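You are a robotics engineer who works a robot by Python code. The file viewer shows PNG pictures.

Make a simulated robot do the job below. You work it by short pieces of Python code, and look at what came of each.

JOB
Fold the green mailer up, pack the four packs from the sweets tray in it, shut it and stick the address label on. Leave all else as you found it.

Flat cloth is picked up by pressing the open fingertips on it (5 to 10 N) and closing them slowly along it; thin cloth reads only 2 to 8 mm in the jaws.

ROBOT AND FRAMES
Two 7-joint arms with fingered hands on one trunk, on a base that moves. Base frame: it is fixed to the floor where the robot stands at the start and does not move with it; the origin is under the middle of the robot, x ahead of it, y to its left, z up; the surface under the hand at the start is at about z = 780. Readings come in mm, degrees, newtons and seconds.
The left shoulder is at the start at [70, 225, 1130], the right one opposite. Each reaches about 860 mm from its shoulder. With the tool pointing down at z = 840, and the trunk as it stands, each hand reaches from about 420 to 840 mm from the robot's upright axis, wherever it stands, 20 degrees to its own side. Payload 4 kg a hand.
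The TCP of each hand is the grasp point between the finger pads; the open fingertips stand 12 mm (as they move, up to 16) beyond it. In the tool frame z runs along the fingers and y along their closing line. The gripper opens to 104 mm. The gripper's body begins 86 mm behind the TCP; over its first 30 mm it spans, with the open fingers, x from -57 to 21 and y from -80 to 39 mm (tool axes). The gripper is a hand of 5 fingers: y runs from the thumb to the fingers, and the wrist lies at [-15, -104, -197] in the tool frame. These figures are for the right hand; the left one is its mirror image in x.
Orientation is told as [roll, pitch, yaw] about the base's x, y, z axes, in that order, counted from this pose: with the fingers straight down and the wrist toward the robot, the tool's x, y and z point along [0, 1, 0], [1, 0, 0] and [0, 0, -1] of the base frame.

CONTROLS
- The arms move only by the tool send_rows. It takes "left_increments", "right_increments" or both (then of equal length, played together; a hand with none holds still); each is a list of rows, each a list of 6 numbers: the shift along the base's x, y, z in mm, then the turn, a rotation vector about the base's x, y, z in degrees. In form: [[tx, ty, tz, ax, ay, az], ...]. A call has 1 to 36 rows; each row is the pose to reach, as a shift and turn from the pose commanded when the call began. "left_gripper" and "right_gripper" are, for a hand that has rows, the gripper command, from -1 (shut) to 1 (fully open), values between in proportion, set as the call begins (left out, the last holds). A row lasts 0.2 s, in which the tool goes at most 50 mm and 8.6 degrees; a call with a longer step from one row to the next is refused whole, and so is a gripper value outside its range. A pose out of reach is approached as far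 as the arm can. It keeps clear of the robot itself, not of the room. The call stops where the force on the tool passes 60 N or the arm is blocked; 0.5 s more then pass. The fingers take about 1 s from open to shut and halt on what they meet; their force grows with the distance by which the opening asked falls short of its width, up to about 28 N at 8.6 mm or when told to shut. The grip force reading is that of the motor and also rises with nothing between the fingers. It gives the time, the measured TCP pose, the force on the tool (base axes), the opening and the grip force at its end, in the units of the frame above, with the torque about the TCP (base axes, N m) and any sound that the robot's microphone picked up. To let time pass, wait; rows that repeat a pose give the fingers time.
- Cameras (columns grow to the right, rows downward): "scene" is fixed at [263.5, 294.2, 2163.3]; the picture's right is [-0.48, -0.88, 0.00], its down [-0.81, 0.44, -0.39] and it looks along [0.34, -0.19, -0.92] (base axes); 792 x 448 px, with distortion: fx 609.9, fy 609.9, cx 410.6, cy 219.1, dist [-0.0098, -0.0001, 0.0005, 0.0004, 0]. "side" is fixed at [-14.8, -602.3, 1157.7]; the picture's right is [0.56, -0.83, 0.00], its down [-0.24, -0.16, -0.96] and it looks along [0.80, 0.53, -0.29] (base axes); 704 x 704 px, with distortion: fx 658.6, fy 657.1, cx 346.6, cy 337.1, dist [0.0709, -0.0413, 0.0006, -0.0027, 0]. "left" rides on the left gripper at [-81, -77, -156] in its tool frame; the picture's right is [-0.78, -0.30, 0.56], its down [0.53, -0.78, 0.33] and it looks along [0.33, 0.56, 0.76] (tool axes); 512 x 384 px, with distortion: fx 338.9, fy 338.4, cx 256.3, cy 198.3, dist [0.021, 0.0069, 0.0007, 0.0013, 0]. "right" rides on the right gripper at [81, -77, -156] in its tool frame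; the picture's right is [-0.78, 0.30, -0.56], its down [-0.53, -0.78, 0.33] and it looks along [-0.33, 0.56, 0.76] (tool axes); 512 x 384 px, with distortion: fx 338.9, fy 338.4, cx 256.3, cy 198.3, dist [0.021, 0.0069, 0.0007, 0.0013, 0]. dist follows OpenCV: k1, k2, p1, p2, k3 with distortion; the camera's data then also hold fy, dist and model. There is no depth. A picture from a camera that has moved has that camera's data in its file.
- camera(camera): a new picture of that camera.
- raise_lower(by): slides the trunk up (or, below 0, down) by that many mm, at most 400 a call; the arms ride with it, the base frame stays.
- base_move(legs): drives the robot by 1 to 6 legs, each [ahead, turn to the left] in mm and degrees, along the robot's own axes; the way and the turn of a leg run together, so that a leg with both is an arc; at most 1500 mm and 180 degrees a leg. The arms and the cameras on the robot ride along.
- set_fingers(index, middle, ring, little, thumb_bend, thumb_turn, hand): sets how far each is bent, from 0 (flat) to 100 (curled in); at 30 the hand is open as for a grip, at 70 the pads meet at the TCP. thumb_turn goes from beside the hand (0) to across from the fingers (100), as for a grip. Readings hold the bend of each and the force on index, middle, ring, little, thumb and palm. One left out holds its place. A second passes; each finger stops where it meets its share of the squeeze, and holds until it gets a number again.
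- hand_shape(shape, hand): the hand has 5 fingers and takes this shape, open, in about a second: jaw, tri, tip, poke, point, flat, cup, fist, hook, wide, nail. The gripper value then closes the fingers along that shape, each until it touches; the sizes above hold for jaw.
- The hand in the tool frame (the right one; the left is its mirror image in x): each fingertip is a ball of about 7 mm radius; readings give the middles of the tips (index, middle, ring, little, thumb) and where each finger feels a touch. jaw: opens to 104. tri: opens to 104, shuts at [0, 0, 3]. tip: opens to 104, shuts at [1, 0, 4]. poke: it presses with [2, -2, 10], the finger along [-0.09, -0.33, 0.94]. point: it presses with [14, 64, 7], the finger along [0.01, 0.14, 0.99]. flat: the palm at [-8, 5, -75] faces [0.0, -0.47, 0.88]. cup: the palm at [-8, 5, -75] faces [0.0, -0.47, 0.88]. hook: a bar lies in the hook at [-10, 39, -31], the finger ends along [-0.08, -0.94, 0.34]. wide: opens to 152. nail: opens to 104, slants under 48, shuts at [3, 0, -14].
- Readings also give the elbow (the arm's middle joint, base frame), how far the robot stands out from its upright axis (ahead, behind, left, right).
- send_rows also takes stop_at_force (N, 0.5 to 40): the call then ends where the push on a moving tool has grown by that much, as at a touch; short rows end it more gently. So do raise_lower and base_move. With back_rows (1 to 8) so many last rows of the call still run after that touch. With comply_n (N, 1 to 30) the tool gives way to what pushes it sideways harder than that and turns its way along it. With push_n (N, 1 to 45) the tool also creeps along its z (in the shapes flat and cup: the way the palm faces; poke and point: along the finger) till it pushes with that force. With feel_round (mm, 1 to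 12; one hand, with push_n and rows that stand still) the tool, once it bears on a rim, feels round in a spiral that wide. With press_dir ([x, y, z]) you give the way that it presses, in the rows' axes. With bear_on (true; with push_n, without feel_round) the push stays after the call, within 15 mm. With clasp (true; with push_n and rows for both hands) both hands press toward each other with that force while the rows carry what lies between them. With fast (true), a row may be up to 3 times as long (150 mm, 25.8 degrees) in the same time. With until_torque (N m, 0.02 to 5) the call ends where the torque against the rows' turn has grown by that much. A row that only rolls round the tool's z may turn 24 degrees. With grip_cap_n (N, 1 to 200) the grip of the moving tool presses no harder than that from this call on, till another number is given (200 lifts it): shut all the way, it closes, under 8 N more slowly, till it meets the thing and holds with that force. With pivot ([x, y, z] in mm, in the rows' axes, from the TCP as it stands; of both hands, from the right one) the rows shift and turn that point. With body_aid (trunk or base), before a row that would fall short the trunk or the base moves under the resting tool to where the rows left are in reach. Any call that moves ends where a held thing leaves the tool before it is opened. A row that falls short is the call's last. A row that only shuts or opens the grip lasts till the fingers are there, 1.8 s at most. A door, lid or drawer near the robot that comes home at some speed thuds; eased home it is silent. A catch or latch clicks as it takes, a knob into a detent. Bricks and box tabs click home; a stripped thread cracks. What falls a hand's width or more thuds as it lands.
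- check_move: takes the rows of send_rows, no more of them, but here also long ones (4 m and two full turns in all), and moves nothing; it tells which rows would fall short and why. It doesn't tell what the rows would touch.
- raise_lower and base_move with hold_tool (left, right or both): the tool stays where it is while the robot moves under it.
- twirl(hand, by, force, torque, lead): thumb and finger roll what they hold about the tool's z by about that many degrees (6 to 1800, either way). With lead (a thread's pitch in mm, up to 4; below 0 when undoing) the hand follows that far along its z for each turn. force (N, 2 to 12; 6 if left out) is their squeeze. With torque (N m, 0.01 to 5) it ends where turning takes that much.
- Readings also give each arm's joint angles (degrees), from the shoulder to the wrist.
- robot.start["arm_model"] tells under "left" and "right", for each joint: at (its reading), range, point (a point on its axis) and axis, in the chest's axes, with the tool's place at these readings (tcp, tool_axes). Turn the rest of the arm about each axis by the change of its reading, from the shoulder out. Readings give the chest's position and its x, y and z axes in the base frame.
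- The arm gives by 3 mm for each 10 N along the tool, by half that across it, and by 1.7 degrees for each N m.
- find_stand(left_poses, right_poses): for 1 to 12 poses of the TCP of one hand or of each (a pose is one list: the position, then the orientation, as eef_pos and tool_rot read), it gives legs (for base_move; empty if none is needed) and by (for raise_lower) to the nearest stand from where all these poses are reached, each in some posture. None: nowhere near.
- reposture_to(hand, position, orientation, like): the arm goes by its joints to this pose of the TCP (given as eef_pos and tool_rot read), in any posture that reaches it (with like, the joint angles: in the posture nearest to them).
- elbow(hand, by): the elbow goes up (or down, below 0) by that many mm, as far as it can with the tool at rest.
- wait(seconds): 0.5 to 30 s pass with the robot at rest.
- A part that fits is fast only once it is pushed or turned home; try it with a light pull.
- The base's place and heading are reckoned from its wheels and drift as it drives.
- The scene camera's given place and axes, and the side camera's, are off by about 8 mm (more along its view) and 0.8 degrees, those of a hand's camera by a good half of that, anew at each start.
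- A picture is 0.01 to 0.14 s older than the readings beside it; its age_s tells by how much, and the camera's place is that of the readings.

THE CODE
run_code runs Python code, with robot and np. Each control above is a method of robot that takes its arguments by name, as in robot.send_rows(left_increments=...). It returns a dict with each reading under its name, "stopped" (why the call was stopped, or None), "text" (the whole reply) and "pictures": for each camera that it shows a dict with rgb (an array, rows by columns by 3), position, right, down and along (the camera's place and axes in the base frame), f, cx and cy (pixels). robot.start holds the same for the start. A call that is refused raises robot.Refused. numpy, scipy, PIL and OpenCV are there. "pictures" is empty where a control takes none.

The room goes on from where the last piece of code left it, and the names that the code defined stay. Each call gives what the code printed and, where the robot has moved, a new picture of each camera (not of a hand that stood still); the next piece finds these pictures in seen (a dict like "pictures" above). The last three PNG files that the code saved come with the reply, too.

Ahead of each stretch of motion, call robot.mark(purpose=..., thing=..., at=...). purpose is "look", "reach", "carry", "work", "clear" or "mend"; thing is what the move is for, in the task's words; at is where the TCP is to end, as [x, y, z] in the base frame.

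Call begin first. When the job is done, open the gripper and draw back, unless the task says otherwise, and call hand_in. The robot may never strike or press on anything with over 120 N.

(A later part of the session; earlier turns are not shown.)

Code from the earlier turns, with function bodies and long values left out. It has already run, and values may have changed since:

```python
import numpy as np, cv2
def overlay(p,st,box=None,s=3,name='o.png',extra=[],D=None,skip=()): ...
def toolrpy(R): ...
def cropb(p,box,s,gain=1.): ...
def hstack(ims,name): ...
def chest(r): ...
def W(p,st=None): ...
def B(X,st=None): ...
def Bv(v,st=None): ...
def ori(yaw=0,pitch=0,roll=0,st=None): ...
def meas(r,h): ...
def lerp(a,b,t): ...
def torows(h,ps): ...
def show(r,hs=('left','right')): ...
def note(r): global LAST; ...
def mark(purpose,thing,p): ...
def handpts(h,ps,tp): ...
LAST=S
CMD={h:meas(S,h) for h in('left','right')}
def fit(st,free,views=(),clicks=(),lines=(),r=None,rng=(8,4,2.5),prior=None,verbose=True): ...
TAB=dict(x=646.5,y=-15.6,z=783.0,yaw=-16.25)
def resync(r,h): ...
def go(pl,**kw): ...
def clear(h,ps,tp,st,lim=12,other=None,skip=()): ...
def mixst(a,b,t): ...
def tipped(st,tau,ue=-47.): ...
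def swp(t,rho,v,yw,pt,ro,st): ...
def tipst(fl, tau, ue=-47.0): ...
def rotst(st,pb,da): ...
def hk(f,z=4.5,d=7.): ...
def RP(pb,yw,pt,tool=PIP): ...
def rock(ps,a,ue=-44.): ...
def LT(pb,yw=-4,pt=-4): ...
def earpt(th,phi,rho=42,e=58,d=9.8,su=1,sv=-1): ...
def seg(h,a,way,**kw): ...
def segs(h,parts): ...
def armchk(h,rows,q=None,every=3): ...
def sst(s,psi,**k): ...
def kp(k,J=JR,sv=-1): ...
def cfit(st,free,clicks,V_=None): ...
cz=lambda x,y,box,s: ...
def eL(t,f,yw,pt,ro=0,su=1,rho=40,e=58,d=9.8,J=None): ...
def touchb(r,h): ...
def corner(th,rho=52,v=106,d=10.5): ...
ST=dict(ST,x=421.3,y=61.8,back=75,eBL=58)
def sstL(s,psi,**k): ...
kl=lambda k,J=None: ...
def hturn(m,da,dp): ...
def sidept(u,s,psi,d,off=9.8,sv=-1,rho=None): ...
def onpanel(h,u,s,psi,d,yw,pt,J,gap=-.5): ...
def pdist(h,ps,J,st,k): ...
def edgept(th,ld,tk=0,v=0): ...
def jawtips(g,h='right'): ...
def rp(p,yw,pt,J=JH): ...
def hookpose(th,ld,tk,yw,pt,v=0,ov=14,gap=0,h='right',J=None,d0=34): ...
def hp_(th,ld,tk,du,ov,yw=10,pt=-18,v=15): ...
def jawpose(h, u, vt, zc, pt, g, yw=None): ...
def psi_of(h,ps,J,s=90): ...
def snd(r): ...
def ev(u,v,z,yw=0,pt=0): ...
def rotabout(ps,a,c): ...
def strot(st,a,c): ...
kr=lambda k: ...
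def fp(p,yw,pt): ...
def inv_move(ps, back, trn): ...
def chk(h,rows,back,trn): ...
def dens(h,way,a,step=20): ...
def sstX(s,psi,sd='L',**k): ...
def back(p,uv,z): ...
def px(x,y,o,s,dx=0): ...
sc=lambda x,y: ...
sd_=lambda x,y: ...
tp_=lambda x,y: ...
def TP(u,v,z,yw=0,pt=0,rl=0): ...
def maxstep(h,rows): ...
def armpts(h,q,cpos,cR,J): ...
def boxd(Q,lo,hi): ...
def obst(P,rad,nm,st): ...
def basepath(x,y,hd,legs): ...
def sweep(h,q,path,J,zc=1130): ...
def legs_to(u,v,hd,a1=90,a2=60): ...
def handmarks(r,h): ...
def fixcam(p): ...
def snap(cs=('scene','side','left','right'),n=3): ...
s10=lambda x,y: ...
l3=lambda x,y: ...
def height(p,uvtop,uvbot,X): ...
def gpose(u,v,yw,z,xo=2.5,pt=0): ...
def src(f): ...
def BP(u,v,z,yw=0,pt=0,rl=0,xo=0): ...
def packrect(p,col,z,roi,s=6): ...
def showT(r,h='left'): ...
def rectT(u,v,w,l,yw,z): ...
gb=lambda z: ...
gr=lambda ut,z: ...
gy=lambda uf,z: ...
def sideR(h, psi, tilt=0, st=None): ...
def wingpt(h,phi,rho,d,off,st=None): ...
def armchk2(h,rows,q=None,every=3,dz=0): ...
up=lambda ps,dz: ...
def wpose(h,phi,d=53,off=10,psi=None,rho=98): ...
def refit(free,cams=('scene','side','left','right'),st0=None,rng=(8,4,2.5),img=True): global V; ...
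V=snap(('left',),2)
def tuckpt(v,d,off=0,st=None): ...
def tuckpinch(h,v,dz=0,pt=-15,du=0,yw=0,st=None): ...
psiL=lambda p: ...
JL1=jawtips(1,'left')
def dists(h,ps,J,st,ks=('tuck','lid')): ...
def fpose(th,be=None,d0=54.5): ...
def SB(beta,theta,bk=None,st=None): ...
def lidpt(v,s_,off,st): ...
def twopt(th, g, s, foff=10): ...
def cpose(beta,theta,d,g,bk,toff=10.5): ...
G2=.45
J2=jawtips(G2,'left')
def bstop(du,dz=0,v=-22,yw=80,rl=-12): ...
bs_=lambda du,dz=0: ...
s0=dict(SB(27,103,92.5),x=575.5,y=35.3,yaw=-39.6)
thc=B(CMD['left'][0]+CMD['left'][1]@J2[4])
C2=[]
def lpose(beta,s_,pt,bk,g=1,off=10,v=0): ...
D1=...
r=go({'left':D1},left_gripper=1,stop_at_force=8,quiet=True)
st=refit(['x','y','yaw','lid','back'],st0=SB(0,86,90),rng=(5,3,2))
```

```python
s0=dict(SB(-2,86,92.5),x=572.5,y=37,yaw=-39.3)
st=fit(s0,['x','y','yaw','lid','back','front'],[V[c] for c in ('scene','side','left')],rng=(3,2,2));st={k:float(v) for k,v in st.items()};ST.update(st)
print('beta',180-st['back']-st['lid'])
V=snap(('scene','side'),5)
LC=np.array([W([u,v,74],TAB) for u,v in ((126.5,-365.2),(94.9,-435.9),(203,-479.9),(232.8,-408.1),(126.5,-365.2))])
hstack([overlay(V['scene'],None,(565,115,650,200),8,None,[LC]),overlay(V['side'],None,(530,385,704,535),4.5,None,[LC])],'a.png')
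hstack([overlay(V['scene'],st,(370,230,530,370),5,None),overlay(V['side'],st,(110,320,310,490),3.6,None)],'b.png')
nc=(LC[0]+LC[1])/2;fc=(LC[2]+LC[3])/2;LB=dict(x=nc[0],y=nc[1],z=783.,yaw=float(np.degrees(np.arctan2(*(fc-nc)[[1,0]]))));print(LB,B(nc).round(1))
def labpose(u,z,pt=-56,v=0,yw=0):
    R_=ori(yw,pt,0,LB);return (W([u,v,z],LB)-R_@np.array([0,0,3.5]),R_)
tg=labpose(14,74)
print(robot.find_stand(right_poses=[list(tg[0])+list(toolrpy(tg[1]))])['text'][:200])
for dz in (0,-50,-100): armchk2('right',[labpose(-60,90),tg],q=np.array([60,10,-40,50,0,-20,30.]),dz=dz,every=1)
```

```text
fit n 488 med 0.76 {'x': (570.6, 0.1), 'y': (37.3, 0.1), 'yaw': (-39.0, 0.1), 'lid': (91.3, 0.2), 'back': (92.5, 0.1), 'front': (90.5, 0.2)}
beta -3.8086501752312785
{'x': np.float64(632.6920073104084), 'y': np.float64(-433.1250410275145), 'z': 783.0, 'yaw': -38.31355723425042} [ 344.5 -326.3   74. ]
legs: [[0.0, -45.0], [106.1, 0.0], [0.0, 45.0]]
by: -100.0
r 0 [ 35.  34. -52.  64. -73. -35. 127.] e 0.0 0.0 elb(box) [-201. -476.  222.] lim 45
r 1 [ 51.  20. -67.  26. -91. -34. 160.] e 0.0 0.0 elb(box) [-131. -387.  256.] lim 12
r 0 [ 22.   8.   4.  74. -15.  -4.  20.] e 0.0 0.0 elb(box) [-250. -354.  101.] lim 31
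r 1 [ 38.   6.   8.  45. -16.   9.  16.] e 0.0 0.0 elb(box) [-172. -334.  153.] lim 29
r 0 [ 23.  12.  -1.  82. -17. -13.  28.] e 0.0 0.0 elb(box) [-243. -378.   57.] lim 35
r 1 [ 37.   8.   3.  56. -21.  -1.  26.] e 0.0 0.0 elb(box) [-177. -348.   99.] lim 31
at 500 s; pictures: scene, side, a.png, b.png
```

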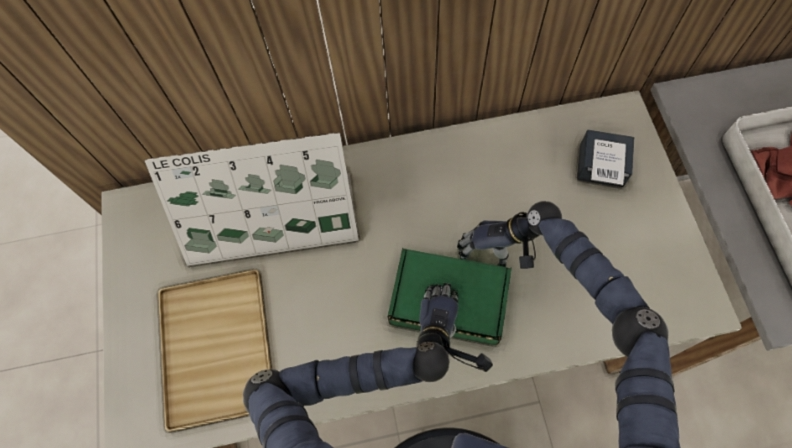

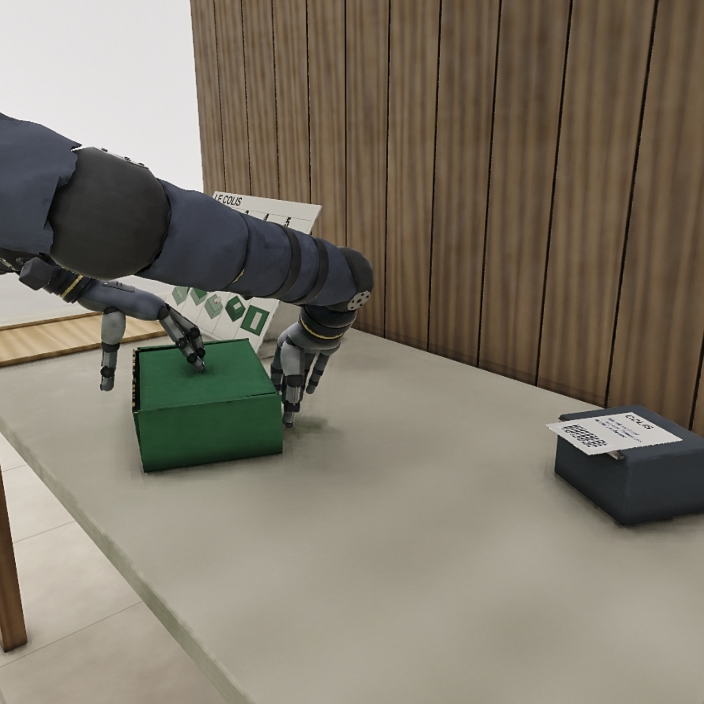

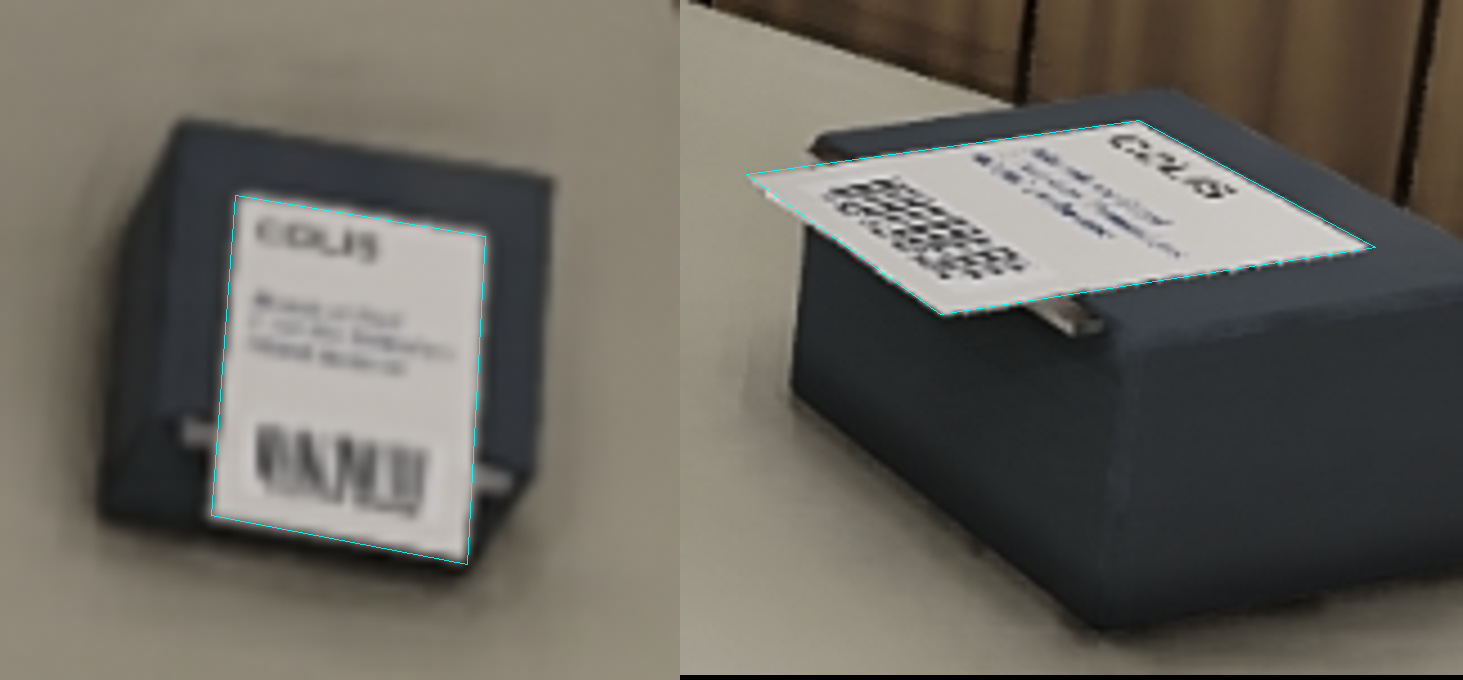

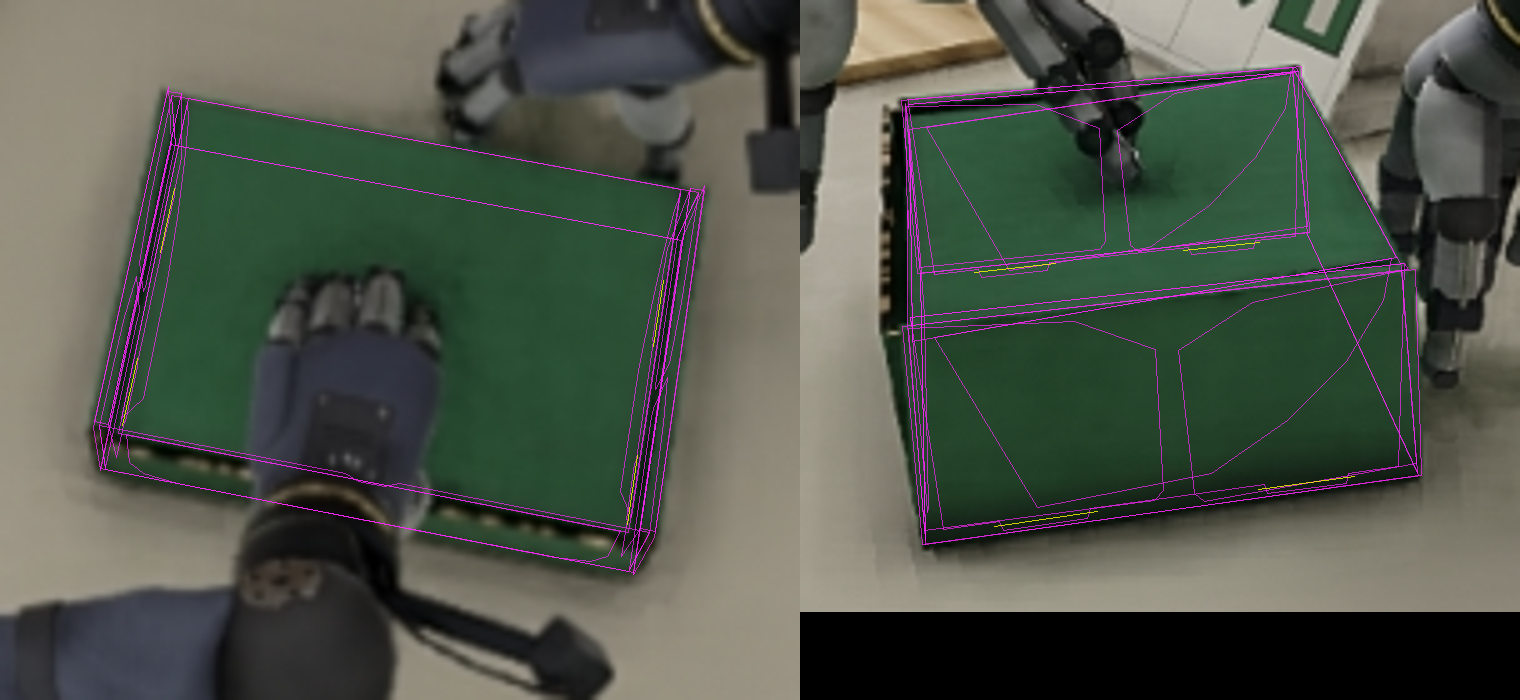

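```python
ST['front']=85;ST['lid']=180-ST['back']+2
cl=CMD['left'];cr=CMD['right']
hovR=up(labpose(-62,84),60)
waitL=(W([20,95,225],ST),ori(-80,2,0,ST))
wayL=[up(cl,30),(W([-55,15,150],ST),lerp(cl,waitL,.2)[1]),waitL]
crb=B(cr[0])
wayR=[(W(crb+[14,-4,14],ST),cr[1]),(W([140,-110,95],ST),lerp(cr,hovR,.2)[1]),(W([205,-230,145],ST),lerp(cr,hovR,.65)[1]),hovR]
rowsR=seg('right',cr,wayR,step=36,dang=6.5);rowsL=seg('left',cl,wayL,n=len(rowsR));print(len(rowsR),maxstep('left',rowsL),maxstep('right',rowsR))
JRm=jawtips(-.3,'right')
for a,b in zip(rowsL,rowsR):
    ca,cb=clear('left',a,JL1,ST,lim=10),clear('right',b,JRm,ST,lim=12,other=('left',a,JL1))
    if ca or cb: print(B(a[0]).round(),ca,B(b[0]).round(),cb)
ck=robot.check_move(right_increments=torows('right',rowsR),left_increments=torows('left',rowsL))['text'];print(ck[:300])
q=armchk2('right',rowsR);q=armchk2('right',[labpose(-62,84),labpose(14,74)],q,1,dz=-60)
```

```text
19 (np.float64(17.3), np.float64(5.6)) (np.float64(22.9), np.float64(7.2))
every row is in reach
left fingertips at the last pose, as now bent (base frame): [[613.0, 51.0, 1001.0], [628.0, 44.0, 999.0], [641.0, 33.0, 1004.0], [655.0, 27.0, 1024.0], [675.0, 151.0, 1008.0]]
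right fingertips at the last pose, as now bent (base frame): [[606.0, -405.0, 961.0], [595.0, -419.0, 
r 0 [ 68.  12. -86.  40. 116. -62. -61.] e 0.0 0.0 elb(box) [ -86. -334.  328.] lim 35
r 3 [ 69.  26. -86.  62. 111. -47. -47.] e 0.0 0.0 elb(box) [ -93. -416.  342.] lim 49
r 6 [ 71.  40. -89.  79.  98. -27. -28.] e 0.0 0.0 elb(box) [-118. -487.  358.] lim 58
r 9 [ 55.  48. -71.  90.  51. -20.  13.] e 0.0 0.0 elb(box) [-167. -533.  320.] lim 54
r 12 [ 30.  40. -37.  90.  15. -21.  29.] e 0.0 0.0 elb(box) [-224. -512.  230.] lim 54
r 15 [ 20.  23. -14.  84.  -7. -15.  29.] e 0.0 0.0 elb(box) [-254. -436.  167.] lim 46
r 18 [ 21.   8.   4.  75. -19.  -5.  25.] e 0.0 0.0 elb(box) [-252. -357.  150.] lim 31
r 0 [ 21.   8.   4.  75. -19.  -5.  25.] e 0.0 0.0 elb(box) [-252. -357.   90.] lim 31
r 1 [ 38.   6.   8.  48. -21.   7.  20.] e 0.0 0.0 elb(box) [-174. -334.  141.] lim 29
at 500 s; pictures: scene, side
```

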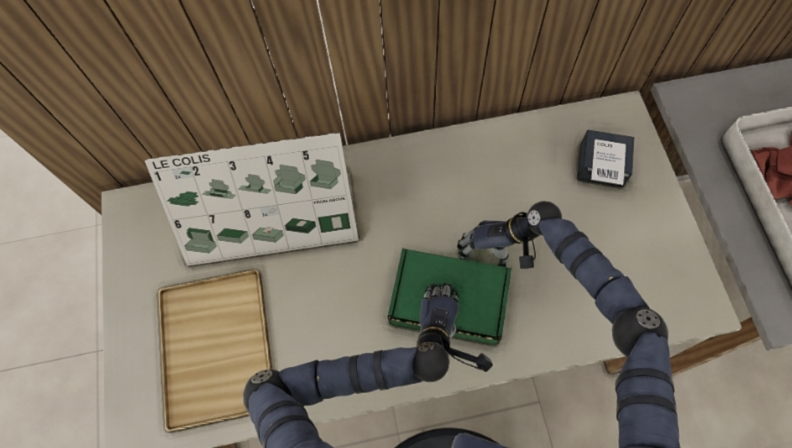

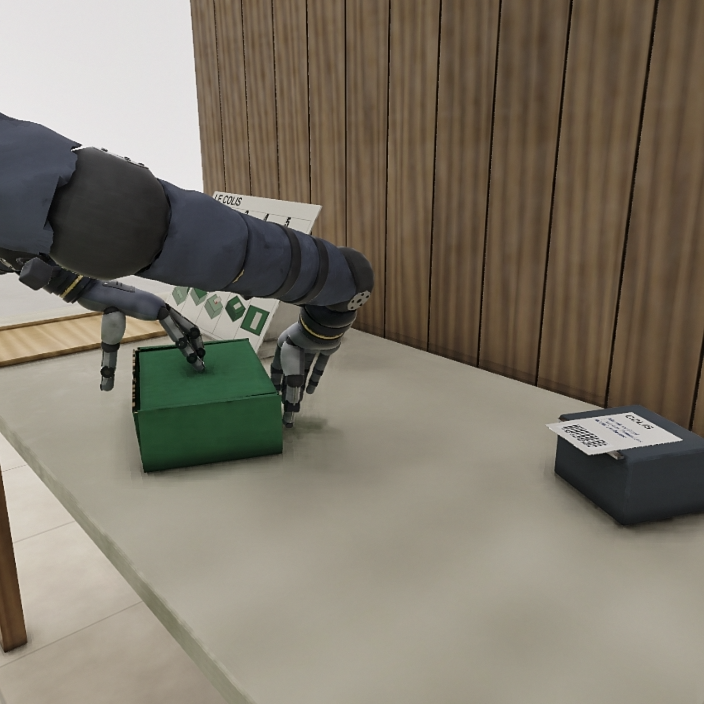

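```python
mark('reach','address label',labpose(14,74)[0])
r=go({'left':rowsL,'right':rowsR},right_gripper=-.3,quiet=True);show(r);print(snd(r))
V=snap(('scene','side','left','right'),3)
st=fit(dict(ST),['x','y','yaw','lid','back'],[V[c] for c in ('scene','side','left')],rng=(3,2,2));print('beta',180-st['back']-st['lid'])
hstack([cropb(V['side'],(110,320,310,490),4,1.5),overlay(V['right'],None,None,1.6,None,[LC])],'a.png')
```

```text
t 504.5 stopped: None []
  left tcp [ 20.   95.7 222.3] rpy [ -0.1   2.5 -80.2] err [ 0.   0.7 -2.7] 0.5 F [ 0.2 -0.5 -0.1] ff [0.0, 0.0, 0.0, 0.0, 0.1, 0.1] gap 102.8
    ix [ 24.   37.9 216.9] mid [ 40.7  38.8 215.5] th [  9.8 154.5 223. ] q [ 68.  40. -60.  89.  97. -79. -45.] elb [ 602.  461. 1142.]
  right tcp [ 279.8 -328.3  147.4] rpy [  0.  -56.    0.9] err [ 0.2 -1.1  1.4] 0.2 F [ 0.1 -0.6  0. ] ff [0.0, 0.0, 0.0, 0.0, 0.0, 0.0] gap 36.9
    ix [ 296.7 -322.6  165.8] mid [ 298.1 -338.8  167.1] th [ 267.2 -328.8  123.4] q [ 21.  10.   2.  75. -30.  -4.  38.] elb [146. -86. 936.]
[]
fit n 484 med 0.74 {'x': (570.3, 0.3), 'y': (37.7, 0.2), 'yaw': (-39.3, 0.1), 'lid': (90.1, 0.3), 'back': (92.0, 0.3)}
beta -2.0731362449604376
at 504 s; pictures: scene, right, left, side, a.png
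```

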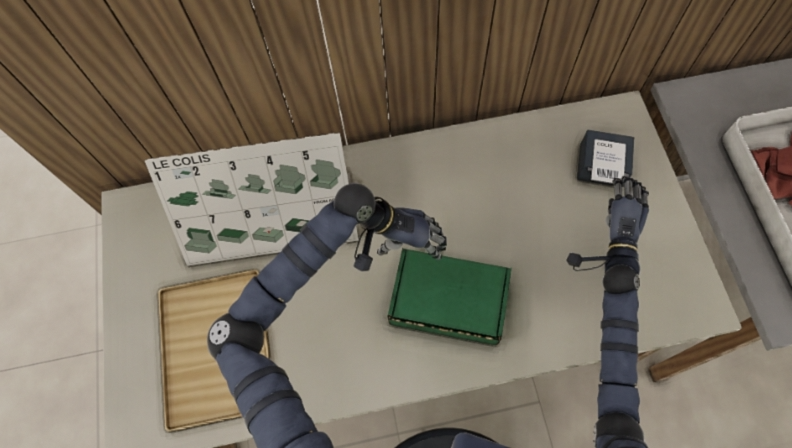

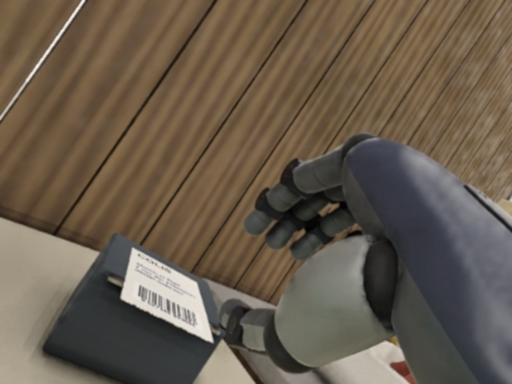

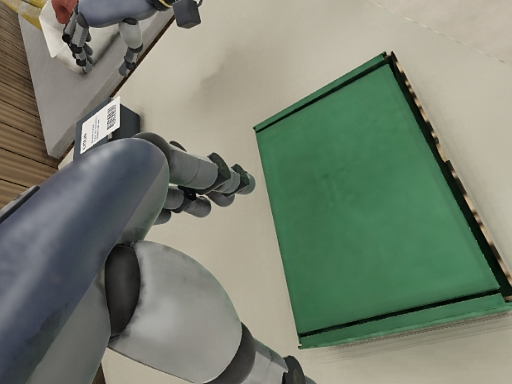

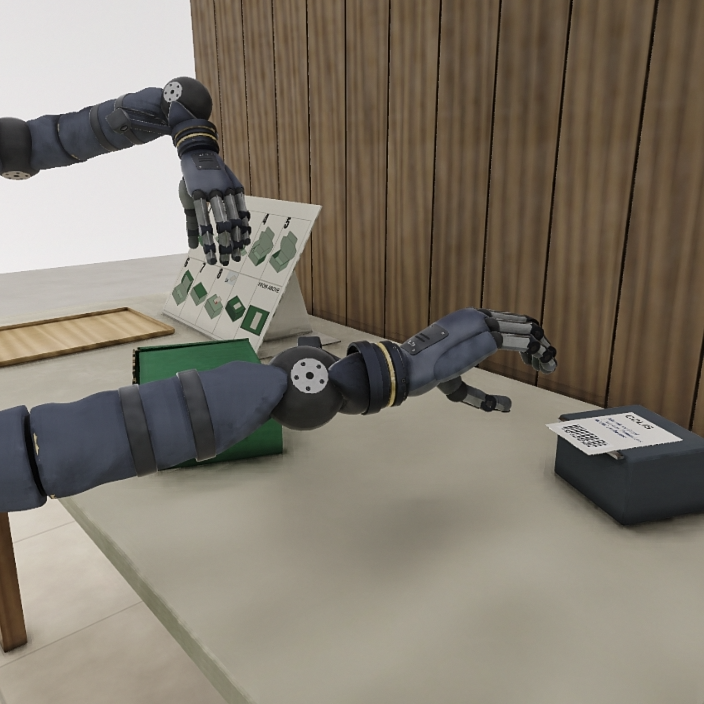

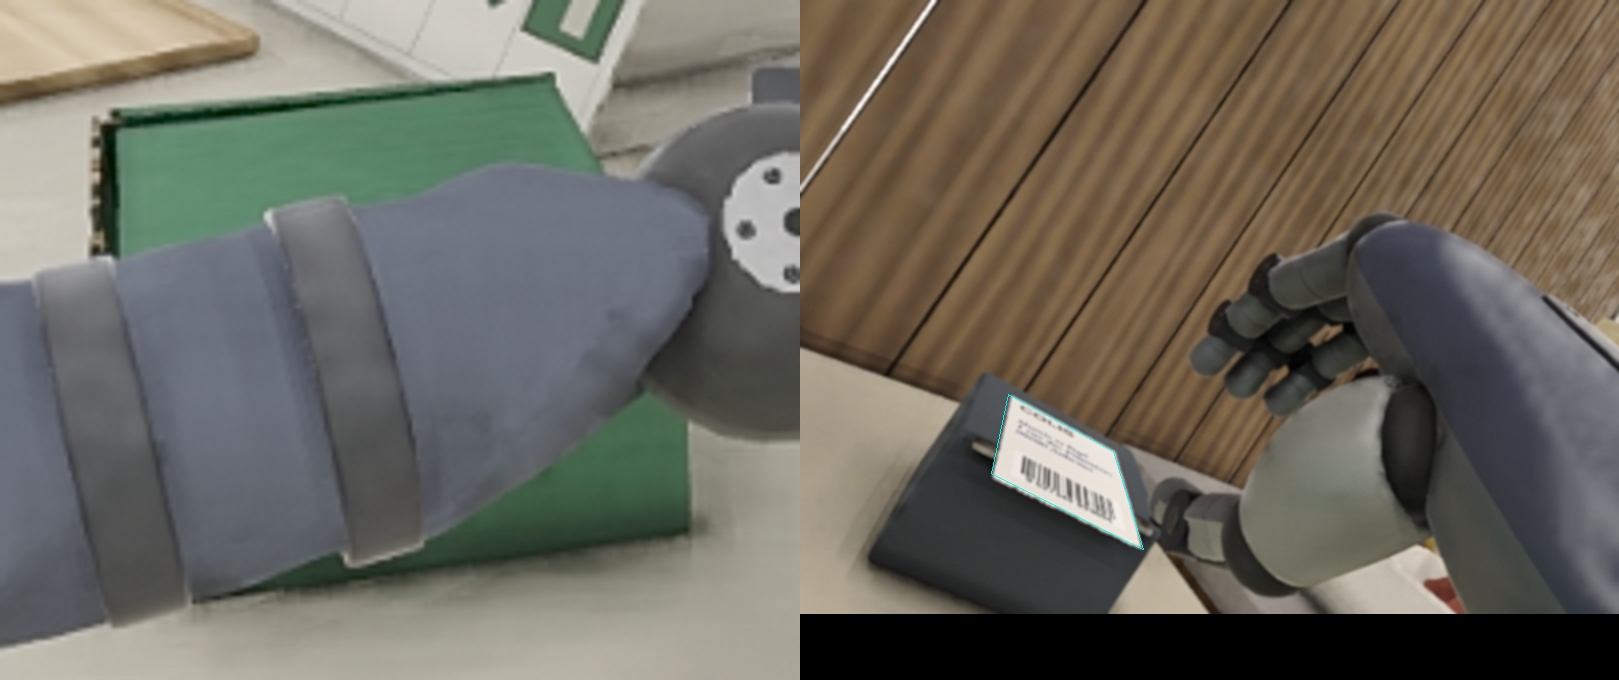

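```python
ST.update({k:float(v) for k,v in st.items()})
r=robot.raise_lower(by=-60);note(r);resync(r,'left');resync(r,'right');show(r,('right',));print(chest(LAST)[0])
PL_=-61
tg=labpose(14,74.5,PL_)
rowsR=seg('right',CMD['right'],[labpose(-25,77,PL_),labpose(-4,75,PL_)],step=18)
for ps in rowsR[::2]+[tg]:
    P,rad,nm=handpts('right',ps,JRm);z=P[:,2]-780-rad;i=z.argmin();print(B(ps[0],LB).round(1),nm[i],round(z[i]))
print(robot.check_move(right_increments=torows('right',rowsR+[tg]))['text'][:100]);q=armchk2('right',rowsR+[tg],every=9)
r=go({'right':rowsR},quiet=True);show(r,('right',))
V=snap(('side','right'),3)
p,R_=meas(r,'right');print([B(p+R_@np.array(t),LB).round(1) for t in r['right_fingertips']])
hstack([overlay(V['side'],None,(480,340,704,535),4,None,[LC]),overlay(V['right'],None,(80,120,400,384),2.9,None,[LC])],'a.png')
```

```text
t 505.8 stopped: None []
  right tcp [ 283.6 -328.4   87. ] rpy [ -0.  -56.3   1.2] err [0. 0. 0.] 0.0 F [ 0.4 -0.  -0.4] ff [0.0, 0.0, 0.1, 0.0, 0.0, 0.1] gap 36.9
    ix [ 300.3 -322.6  105.4] mid [ 301.8 -338.8  106.8] th [ 271.1 -329.    63. ] q [ 21.  10.   2.  75. -32.  -5.  40.] elb [145. -88. 879.]
[ 111.8  258.8 1171.5]
[-51.9  -1.4  83.7] wrist 52
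[-18.6   0.2  77.6] wrist 33
[10.9  0.  76.2] wrist 32
every row is in reach
right fingertips at the last pose, as now bent (base frame): [[657.0, -443.0, 
r 0 [ 24.   7.   6.  70. -34.   0.  38.] e 0.0 0.0 elb(box) [-238. -350.   97.] lim 30
r 4 [ 40.   2.  20.  43. -35.  18.  24.] e 0.0 0.0 elb(box) [-167. -314.  147.] lim 25
t 507.1 stopped: None []
  right tcp [ 339.8 -323.4   74.4] rpy [  0.5 -60.6   0.6] err [ 0.4  1.5 -2.3] 0.5 F [-0.1  0.4 -0.1] ff [0.0, 0.1, 0.0, 0.0, 0.0, 0.1] gap 36.9
    ix [ 355.2 -317.8   94.1] mid [ 356.5 -334.    95.5] th [ 329.2 -323.8   49.5] q [ 34.   1.  18.  52. -38.  14.  29.] elb [225. -85. 911.]
[array([ 8.8,  6.8, 94.1]), array([ 9.8, -9.4, 95.5]), array([  6.6, -26.1,  96.6]), array([ -3. , -42.1, 104.9]), array([-17.3,   1.3,  49.5])]
at 507 s; pictures: scene, right, left, side, a.png
```

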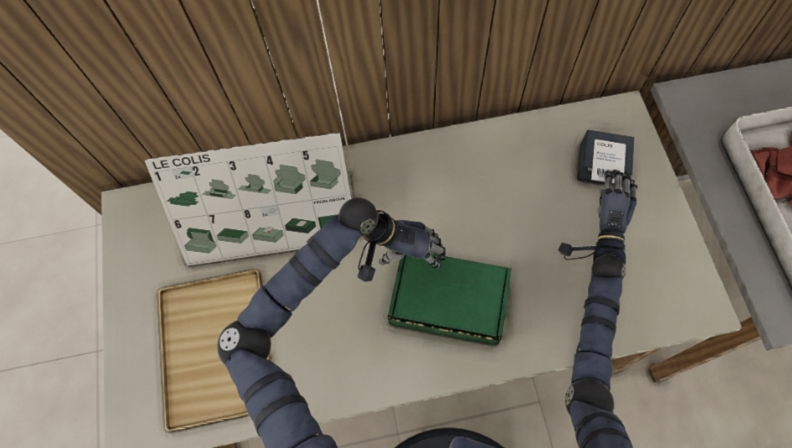

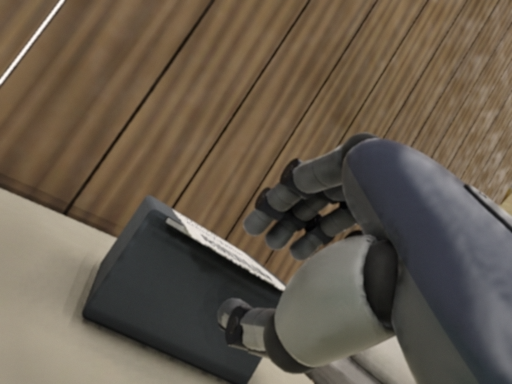

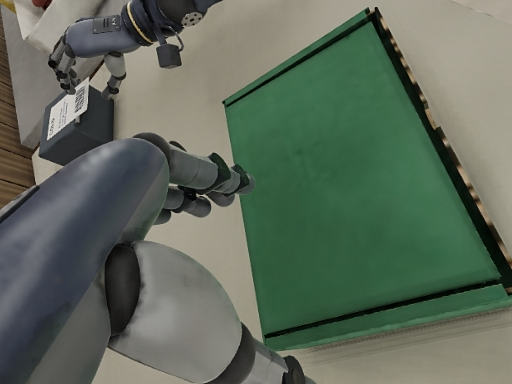

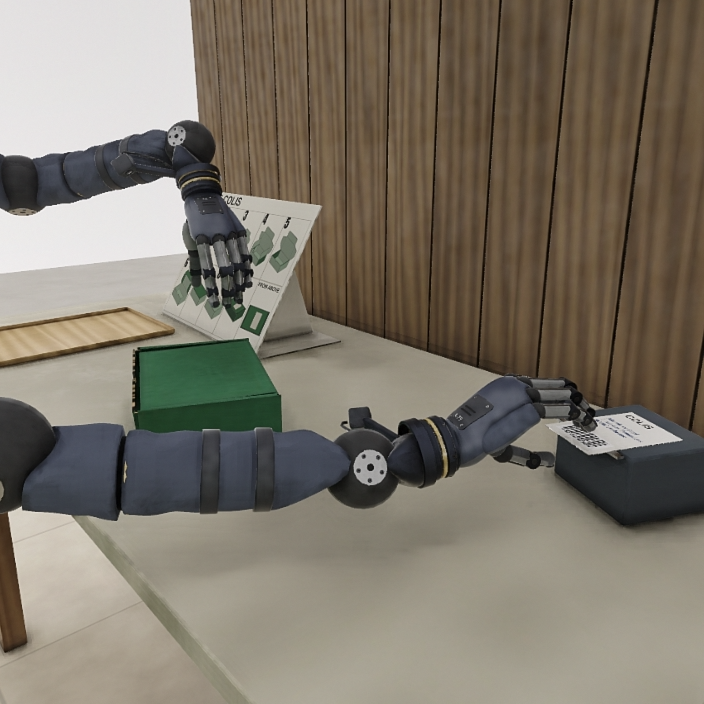

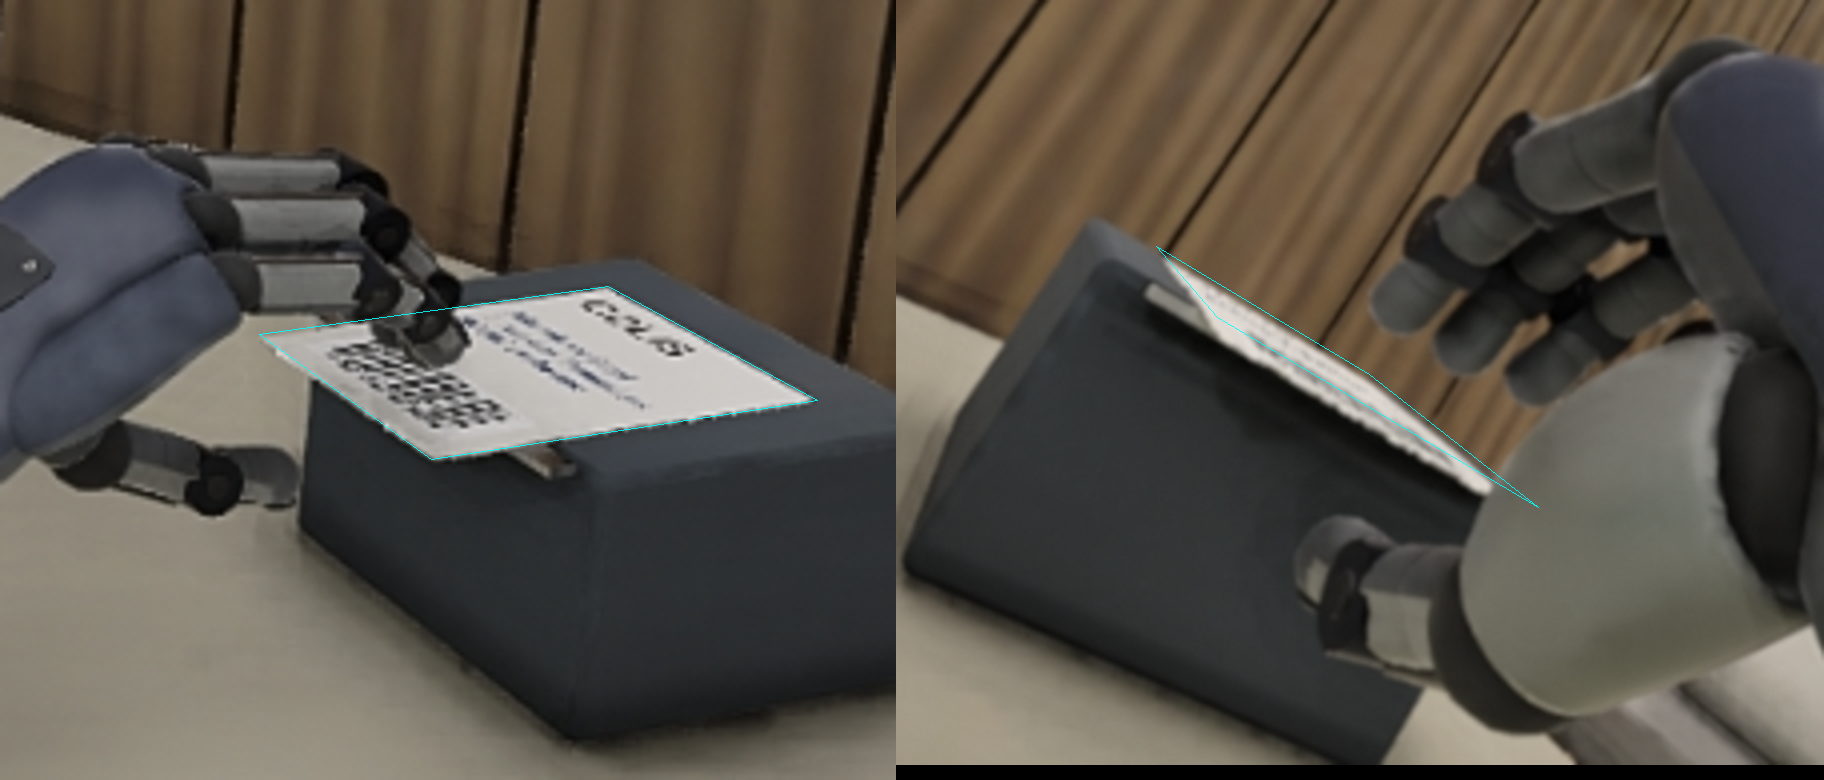

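```python
r=go({'right':[labpose(6,74,PL_),labpose(15,73.5,PL_)]},quiet=True)
r=go({'right':[CMD['right']]*4},right_gripper=-1,grip_cap_n=9,quiet=True);show(r,('right',))
def showL(r):
    p,R_=meas(r,'right');print('LB tcp',B(p,LB).round(1),'F',Bv(r['right_contact_force'],LB).round(1) if False else np.round(r['right_contact_force'],1),'T',r['right_torque'],'touch',[None if t is None else B(p+R_@np.array(t),LB).round(1) for t in r.get('right_touch',[])],snd(r))
showL(r)
V=snap(('side','right'),3)
hstack([overlay(V['side'],None,(480,340,704,535),4,None,[LC]),overlay(V['right'],None,(80,120,400,384),2.9,None,[LC])],'a.png')
```

```text
t 510.0 stopped: None ['right_touch: [[5.2, -0.3, 5.6], [-12.4, 1.2, 8.3], [-28.3, -2.0, 2.3], -, [0.5, -5.5, -4.3]]']
  right tcp [ 357.5 -323.2   79.2] rpy [ -0.2 -61.    1.1] err [-1.   1.4  4. ] 0.1 F [-0.   0.4  3.1] ff [3.8, 5.6, 2.7, 0.1, 8.0, 0.1] gap 0.0
    ix [ 362.6 -317.5   81.6] mid [ 364.8 -334.1   81.8] th [ 356.3 -323.1   70.6] q [ 40.   1.  21.  43. -38.  18.  25.] elb [244. -99. 930.]
LB tcp [11.   1.4 79.2] F [0.2 0.3 3.1] T [-0.16, -0.03, -0.01] touch [array([15.7,  6.6, 76.2]), array([ 18.8, -11. ,  76.2]), array([ 12. , -26.9,  76.4]), None, array([ 4.6,  1.9, 76.5])] []
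at 510 s; pictures: scene, right, side, a.png
```

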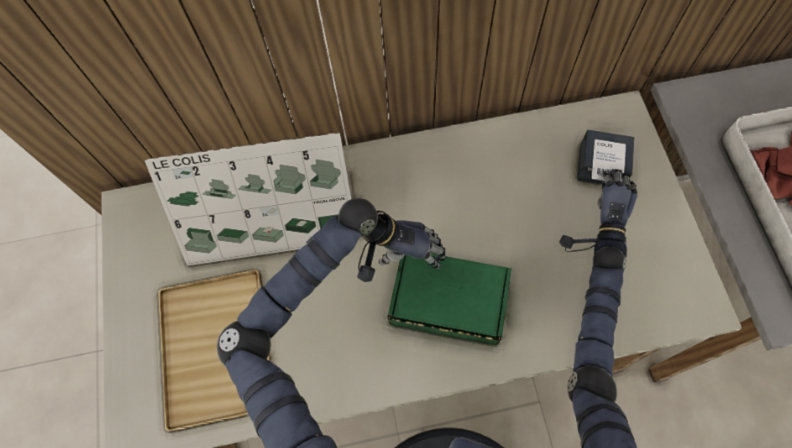

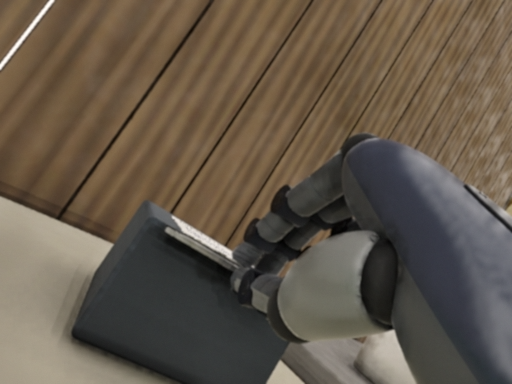

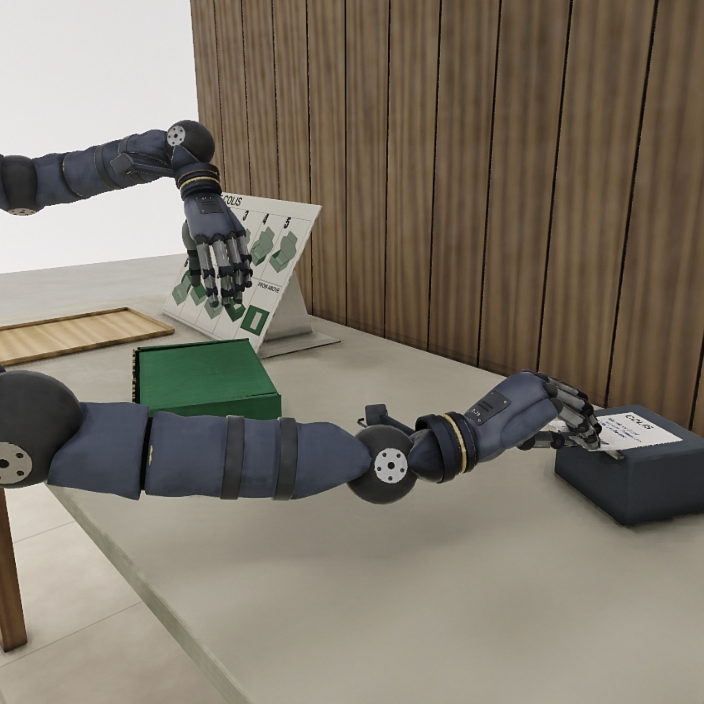

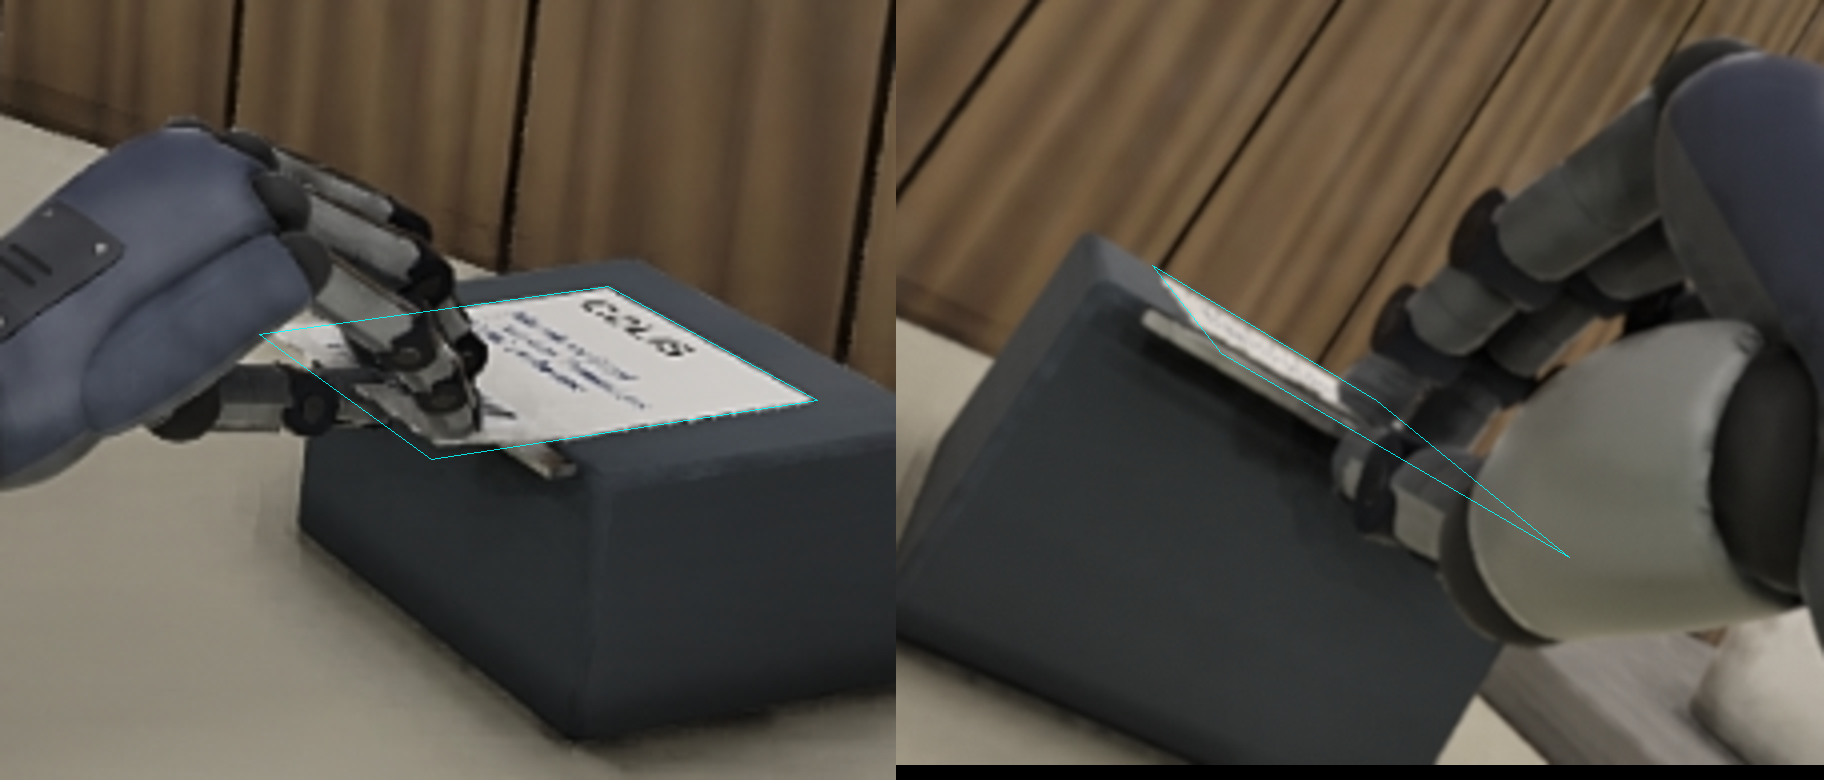

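```python
mark('carry','address label',W([-48,-19,110],ST))
rows=[labpose(u,z,PL_) for u,z in ((12,79),(7,83),(0,89),(-10,97),(-22,107),(-36,118))]
r=go({'right':rows},stop_at_force=9,quiet=True);show(r,('right',));showL(r)
V=snap(('side','right','scene'),3)
hstack([overlay(V['side'],None,(440,300,704,535),3.3,None,[LC]),overlay(V['right'],None,(40,120,400,384),2.9,None,[LC])],'a.png')
```

```text
resynced right
t 513.1 stopped: None ['right_touch: [[6.9, -0.9, 2.5], [-10.6, -1.7, 4.1], -, -, [-0.2, -2.2, 3.5]]']
  right tcp [ 304.4 -323.4  118.8] rpy [  0.4 -60.5   0.6] err [0. 0. 0.] 0.0 F [ 0.4 -0.5  1.2] ff [3.8, 2.3, 0.0, 0.1, 7.0, 0.1] gap 0.0
    ix [ 309.6 -317.   120.6] mid [ 310.4 -334.5  118.2] th [ 302.8 -324.8  111.6] q [ 26.   7.   6.  72. -34.  -0.  38.] elb [176. -87. 885.]
LB tcp [-42.1   2.1 118.8] F [ 0.  -0.6  1.2] T [-0.02, 0.01, 0.0] touch [array([-40.3,   9. , 116.8]), array([-39.3,  -8.5, 115.3]), None, None, array([-40.1,   1.9, 115.2])] []
at 513 s; pictures: scene, right, side, a.png
```

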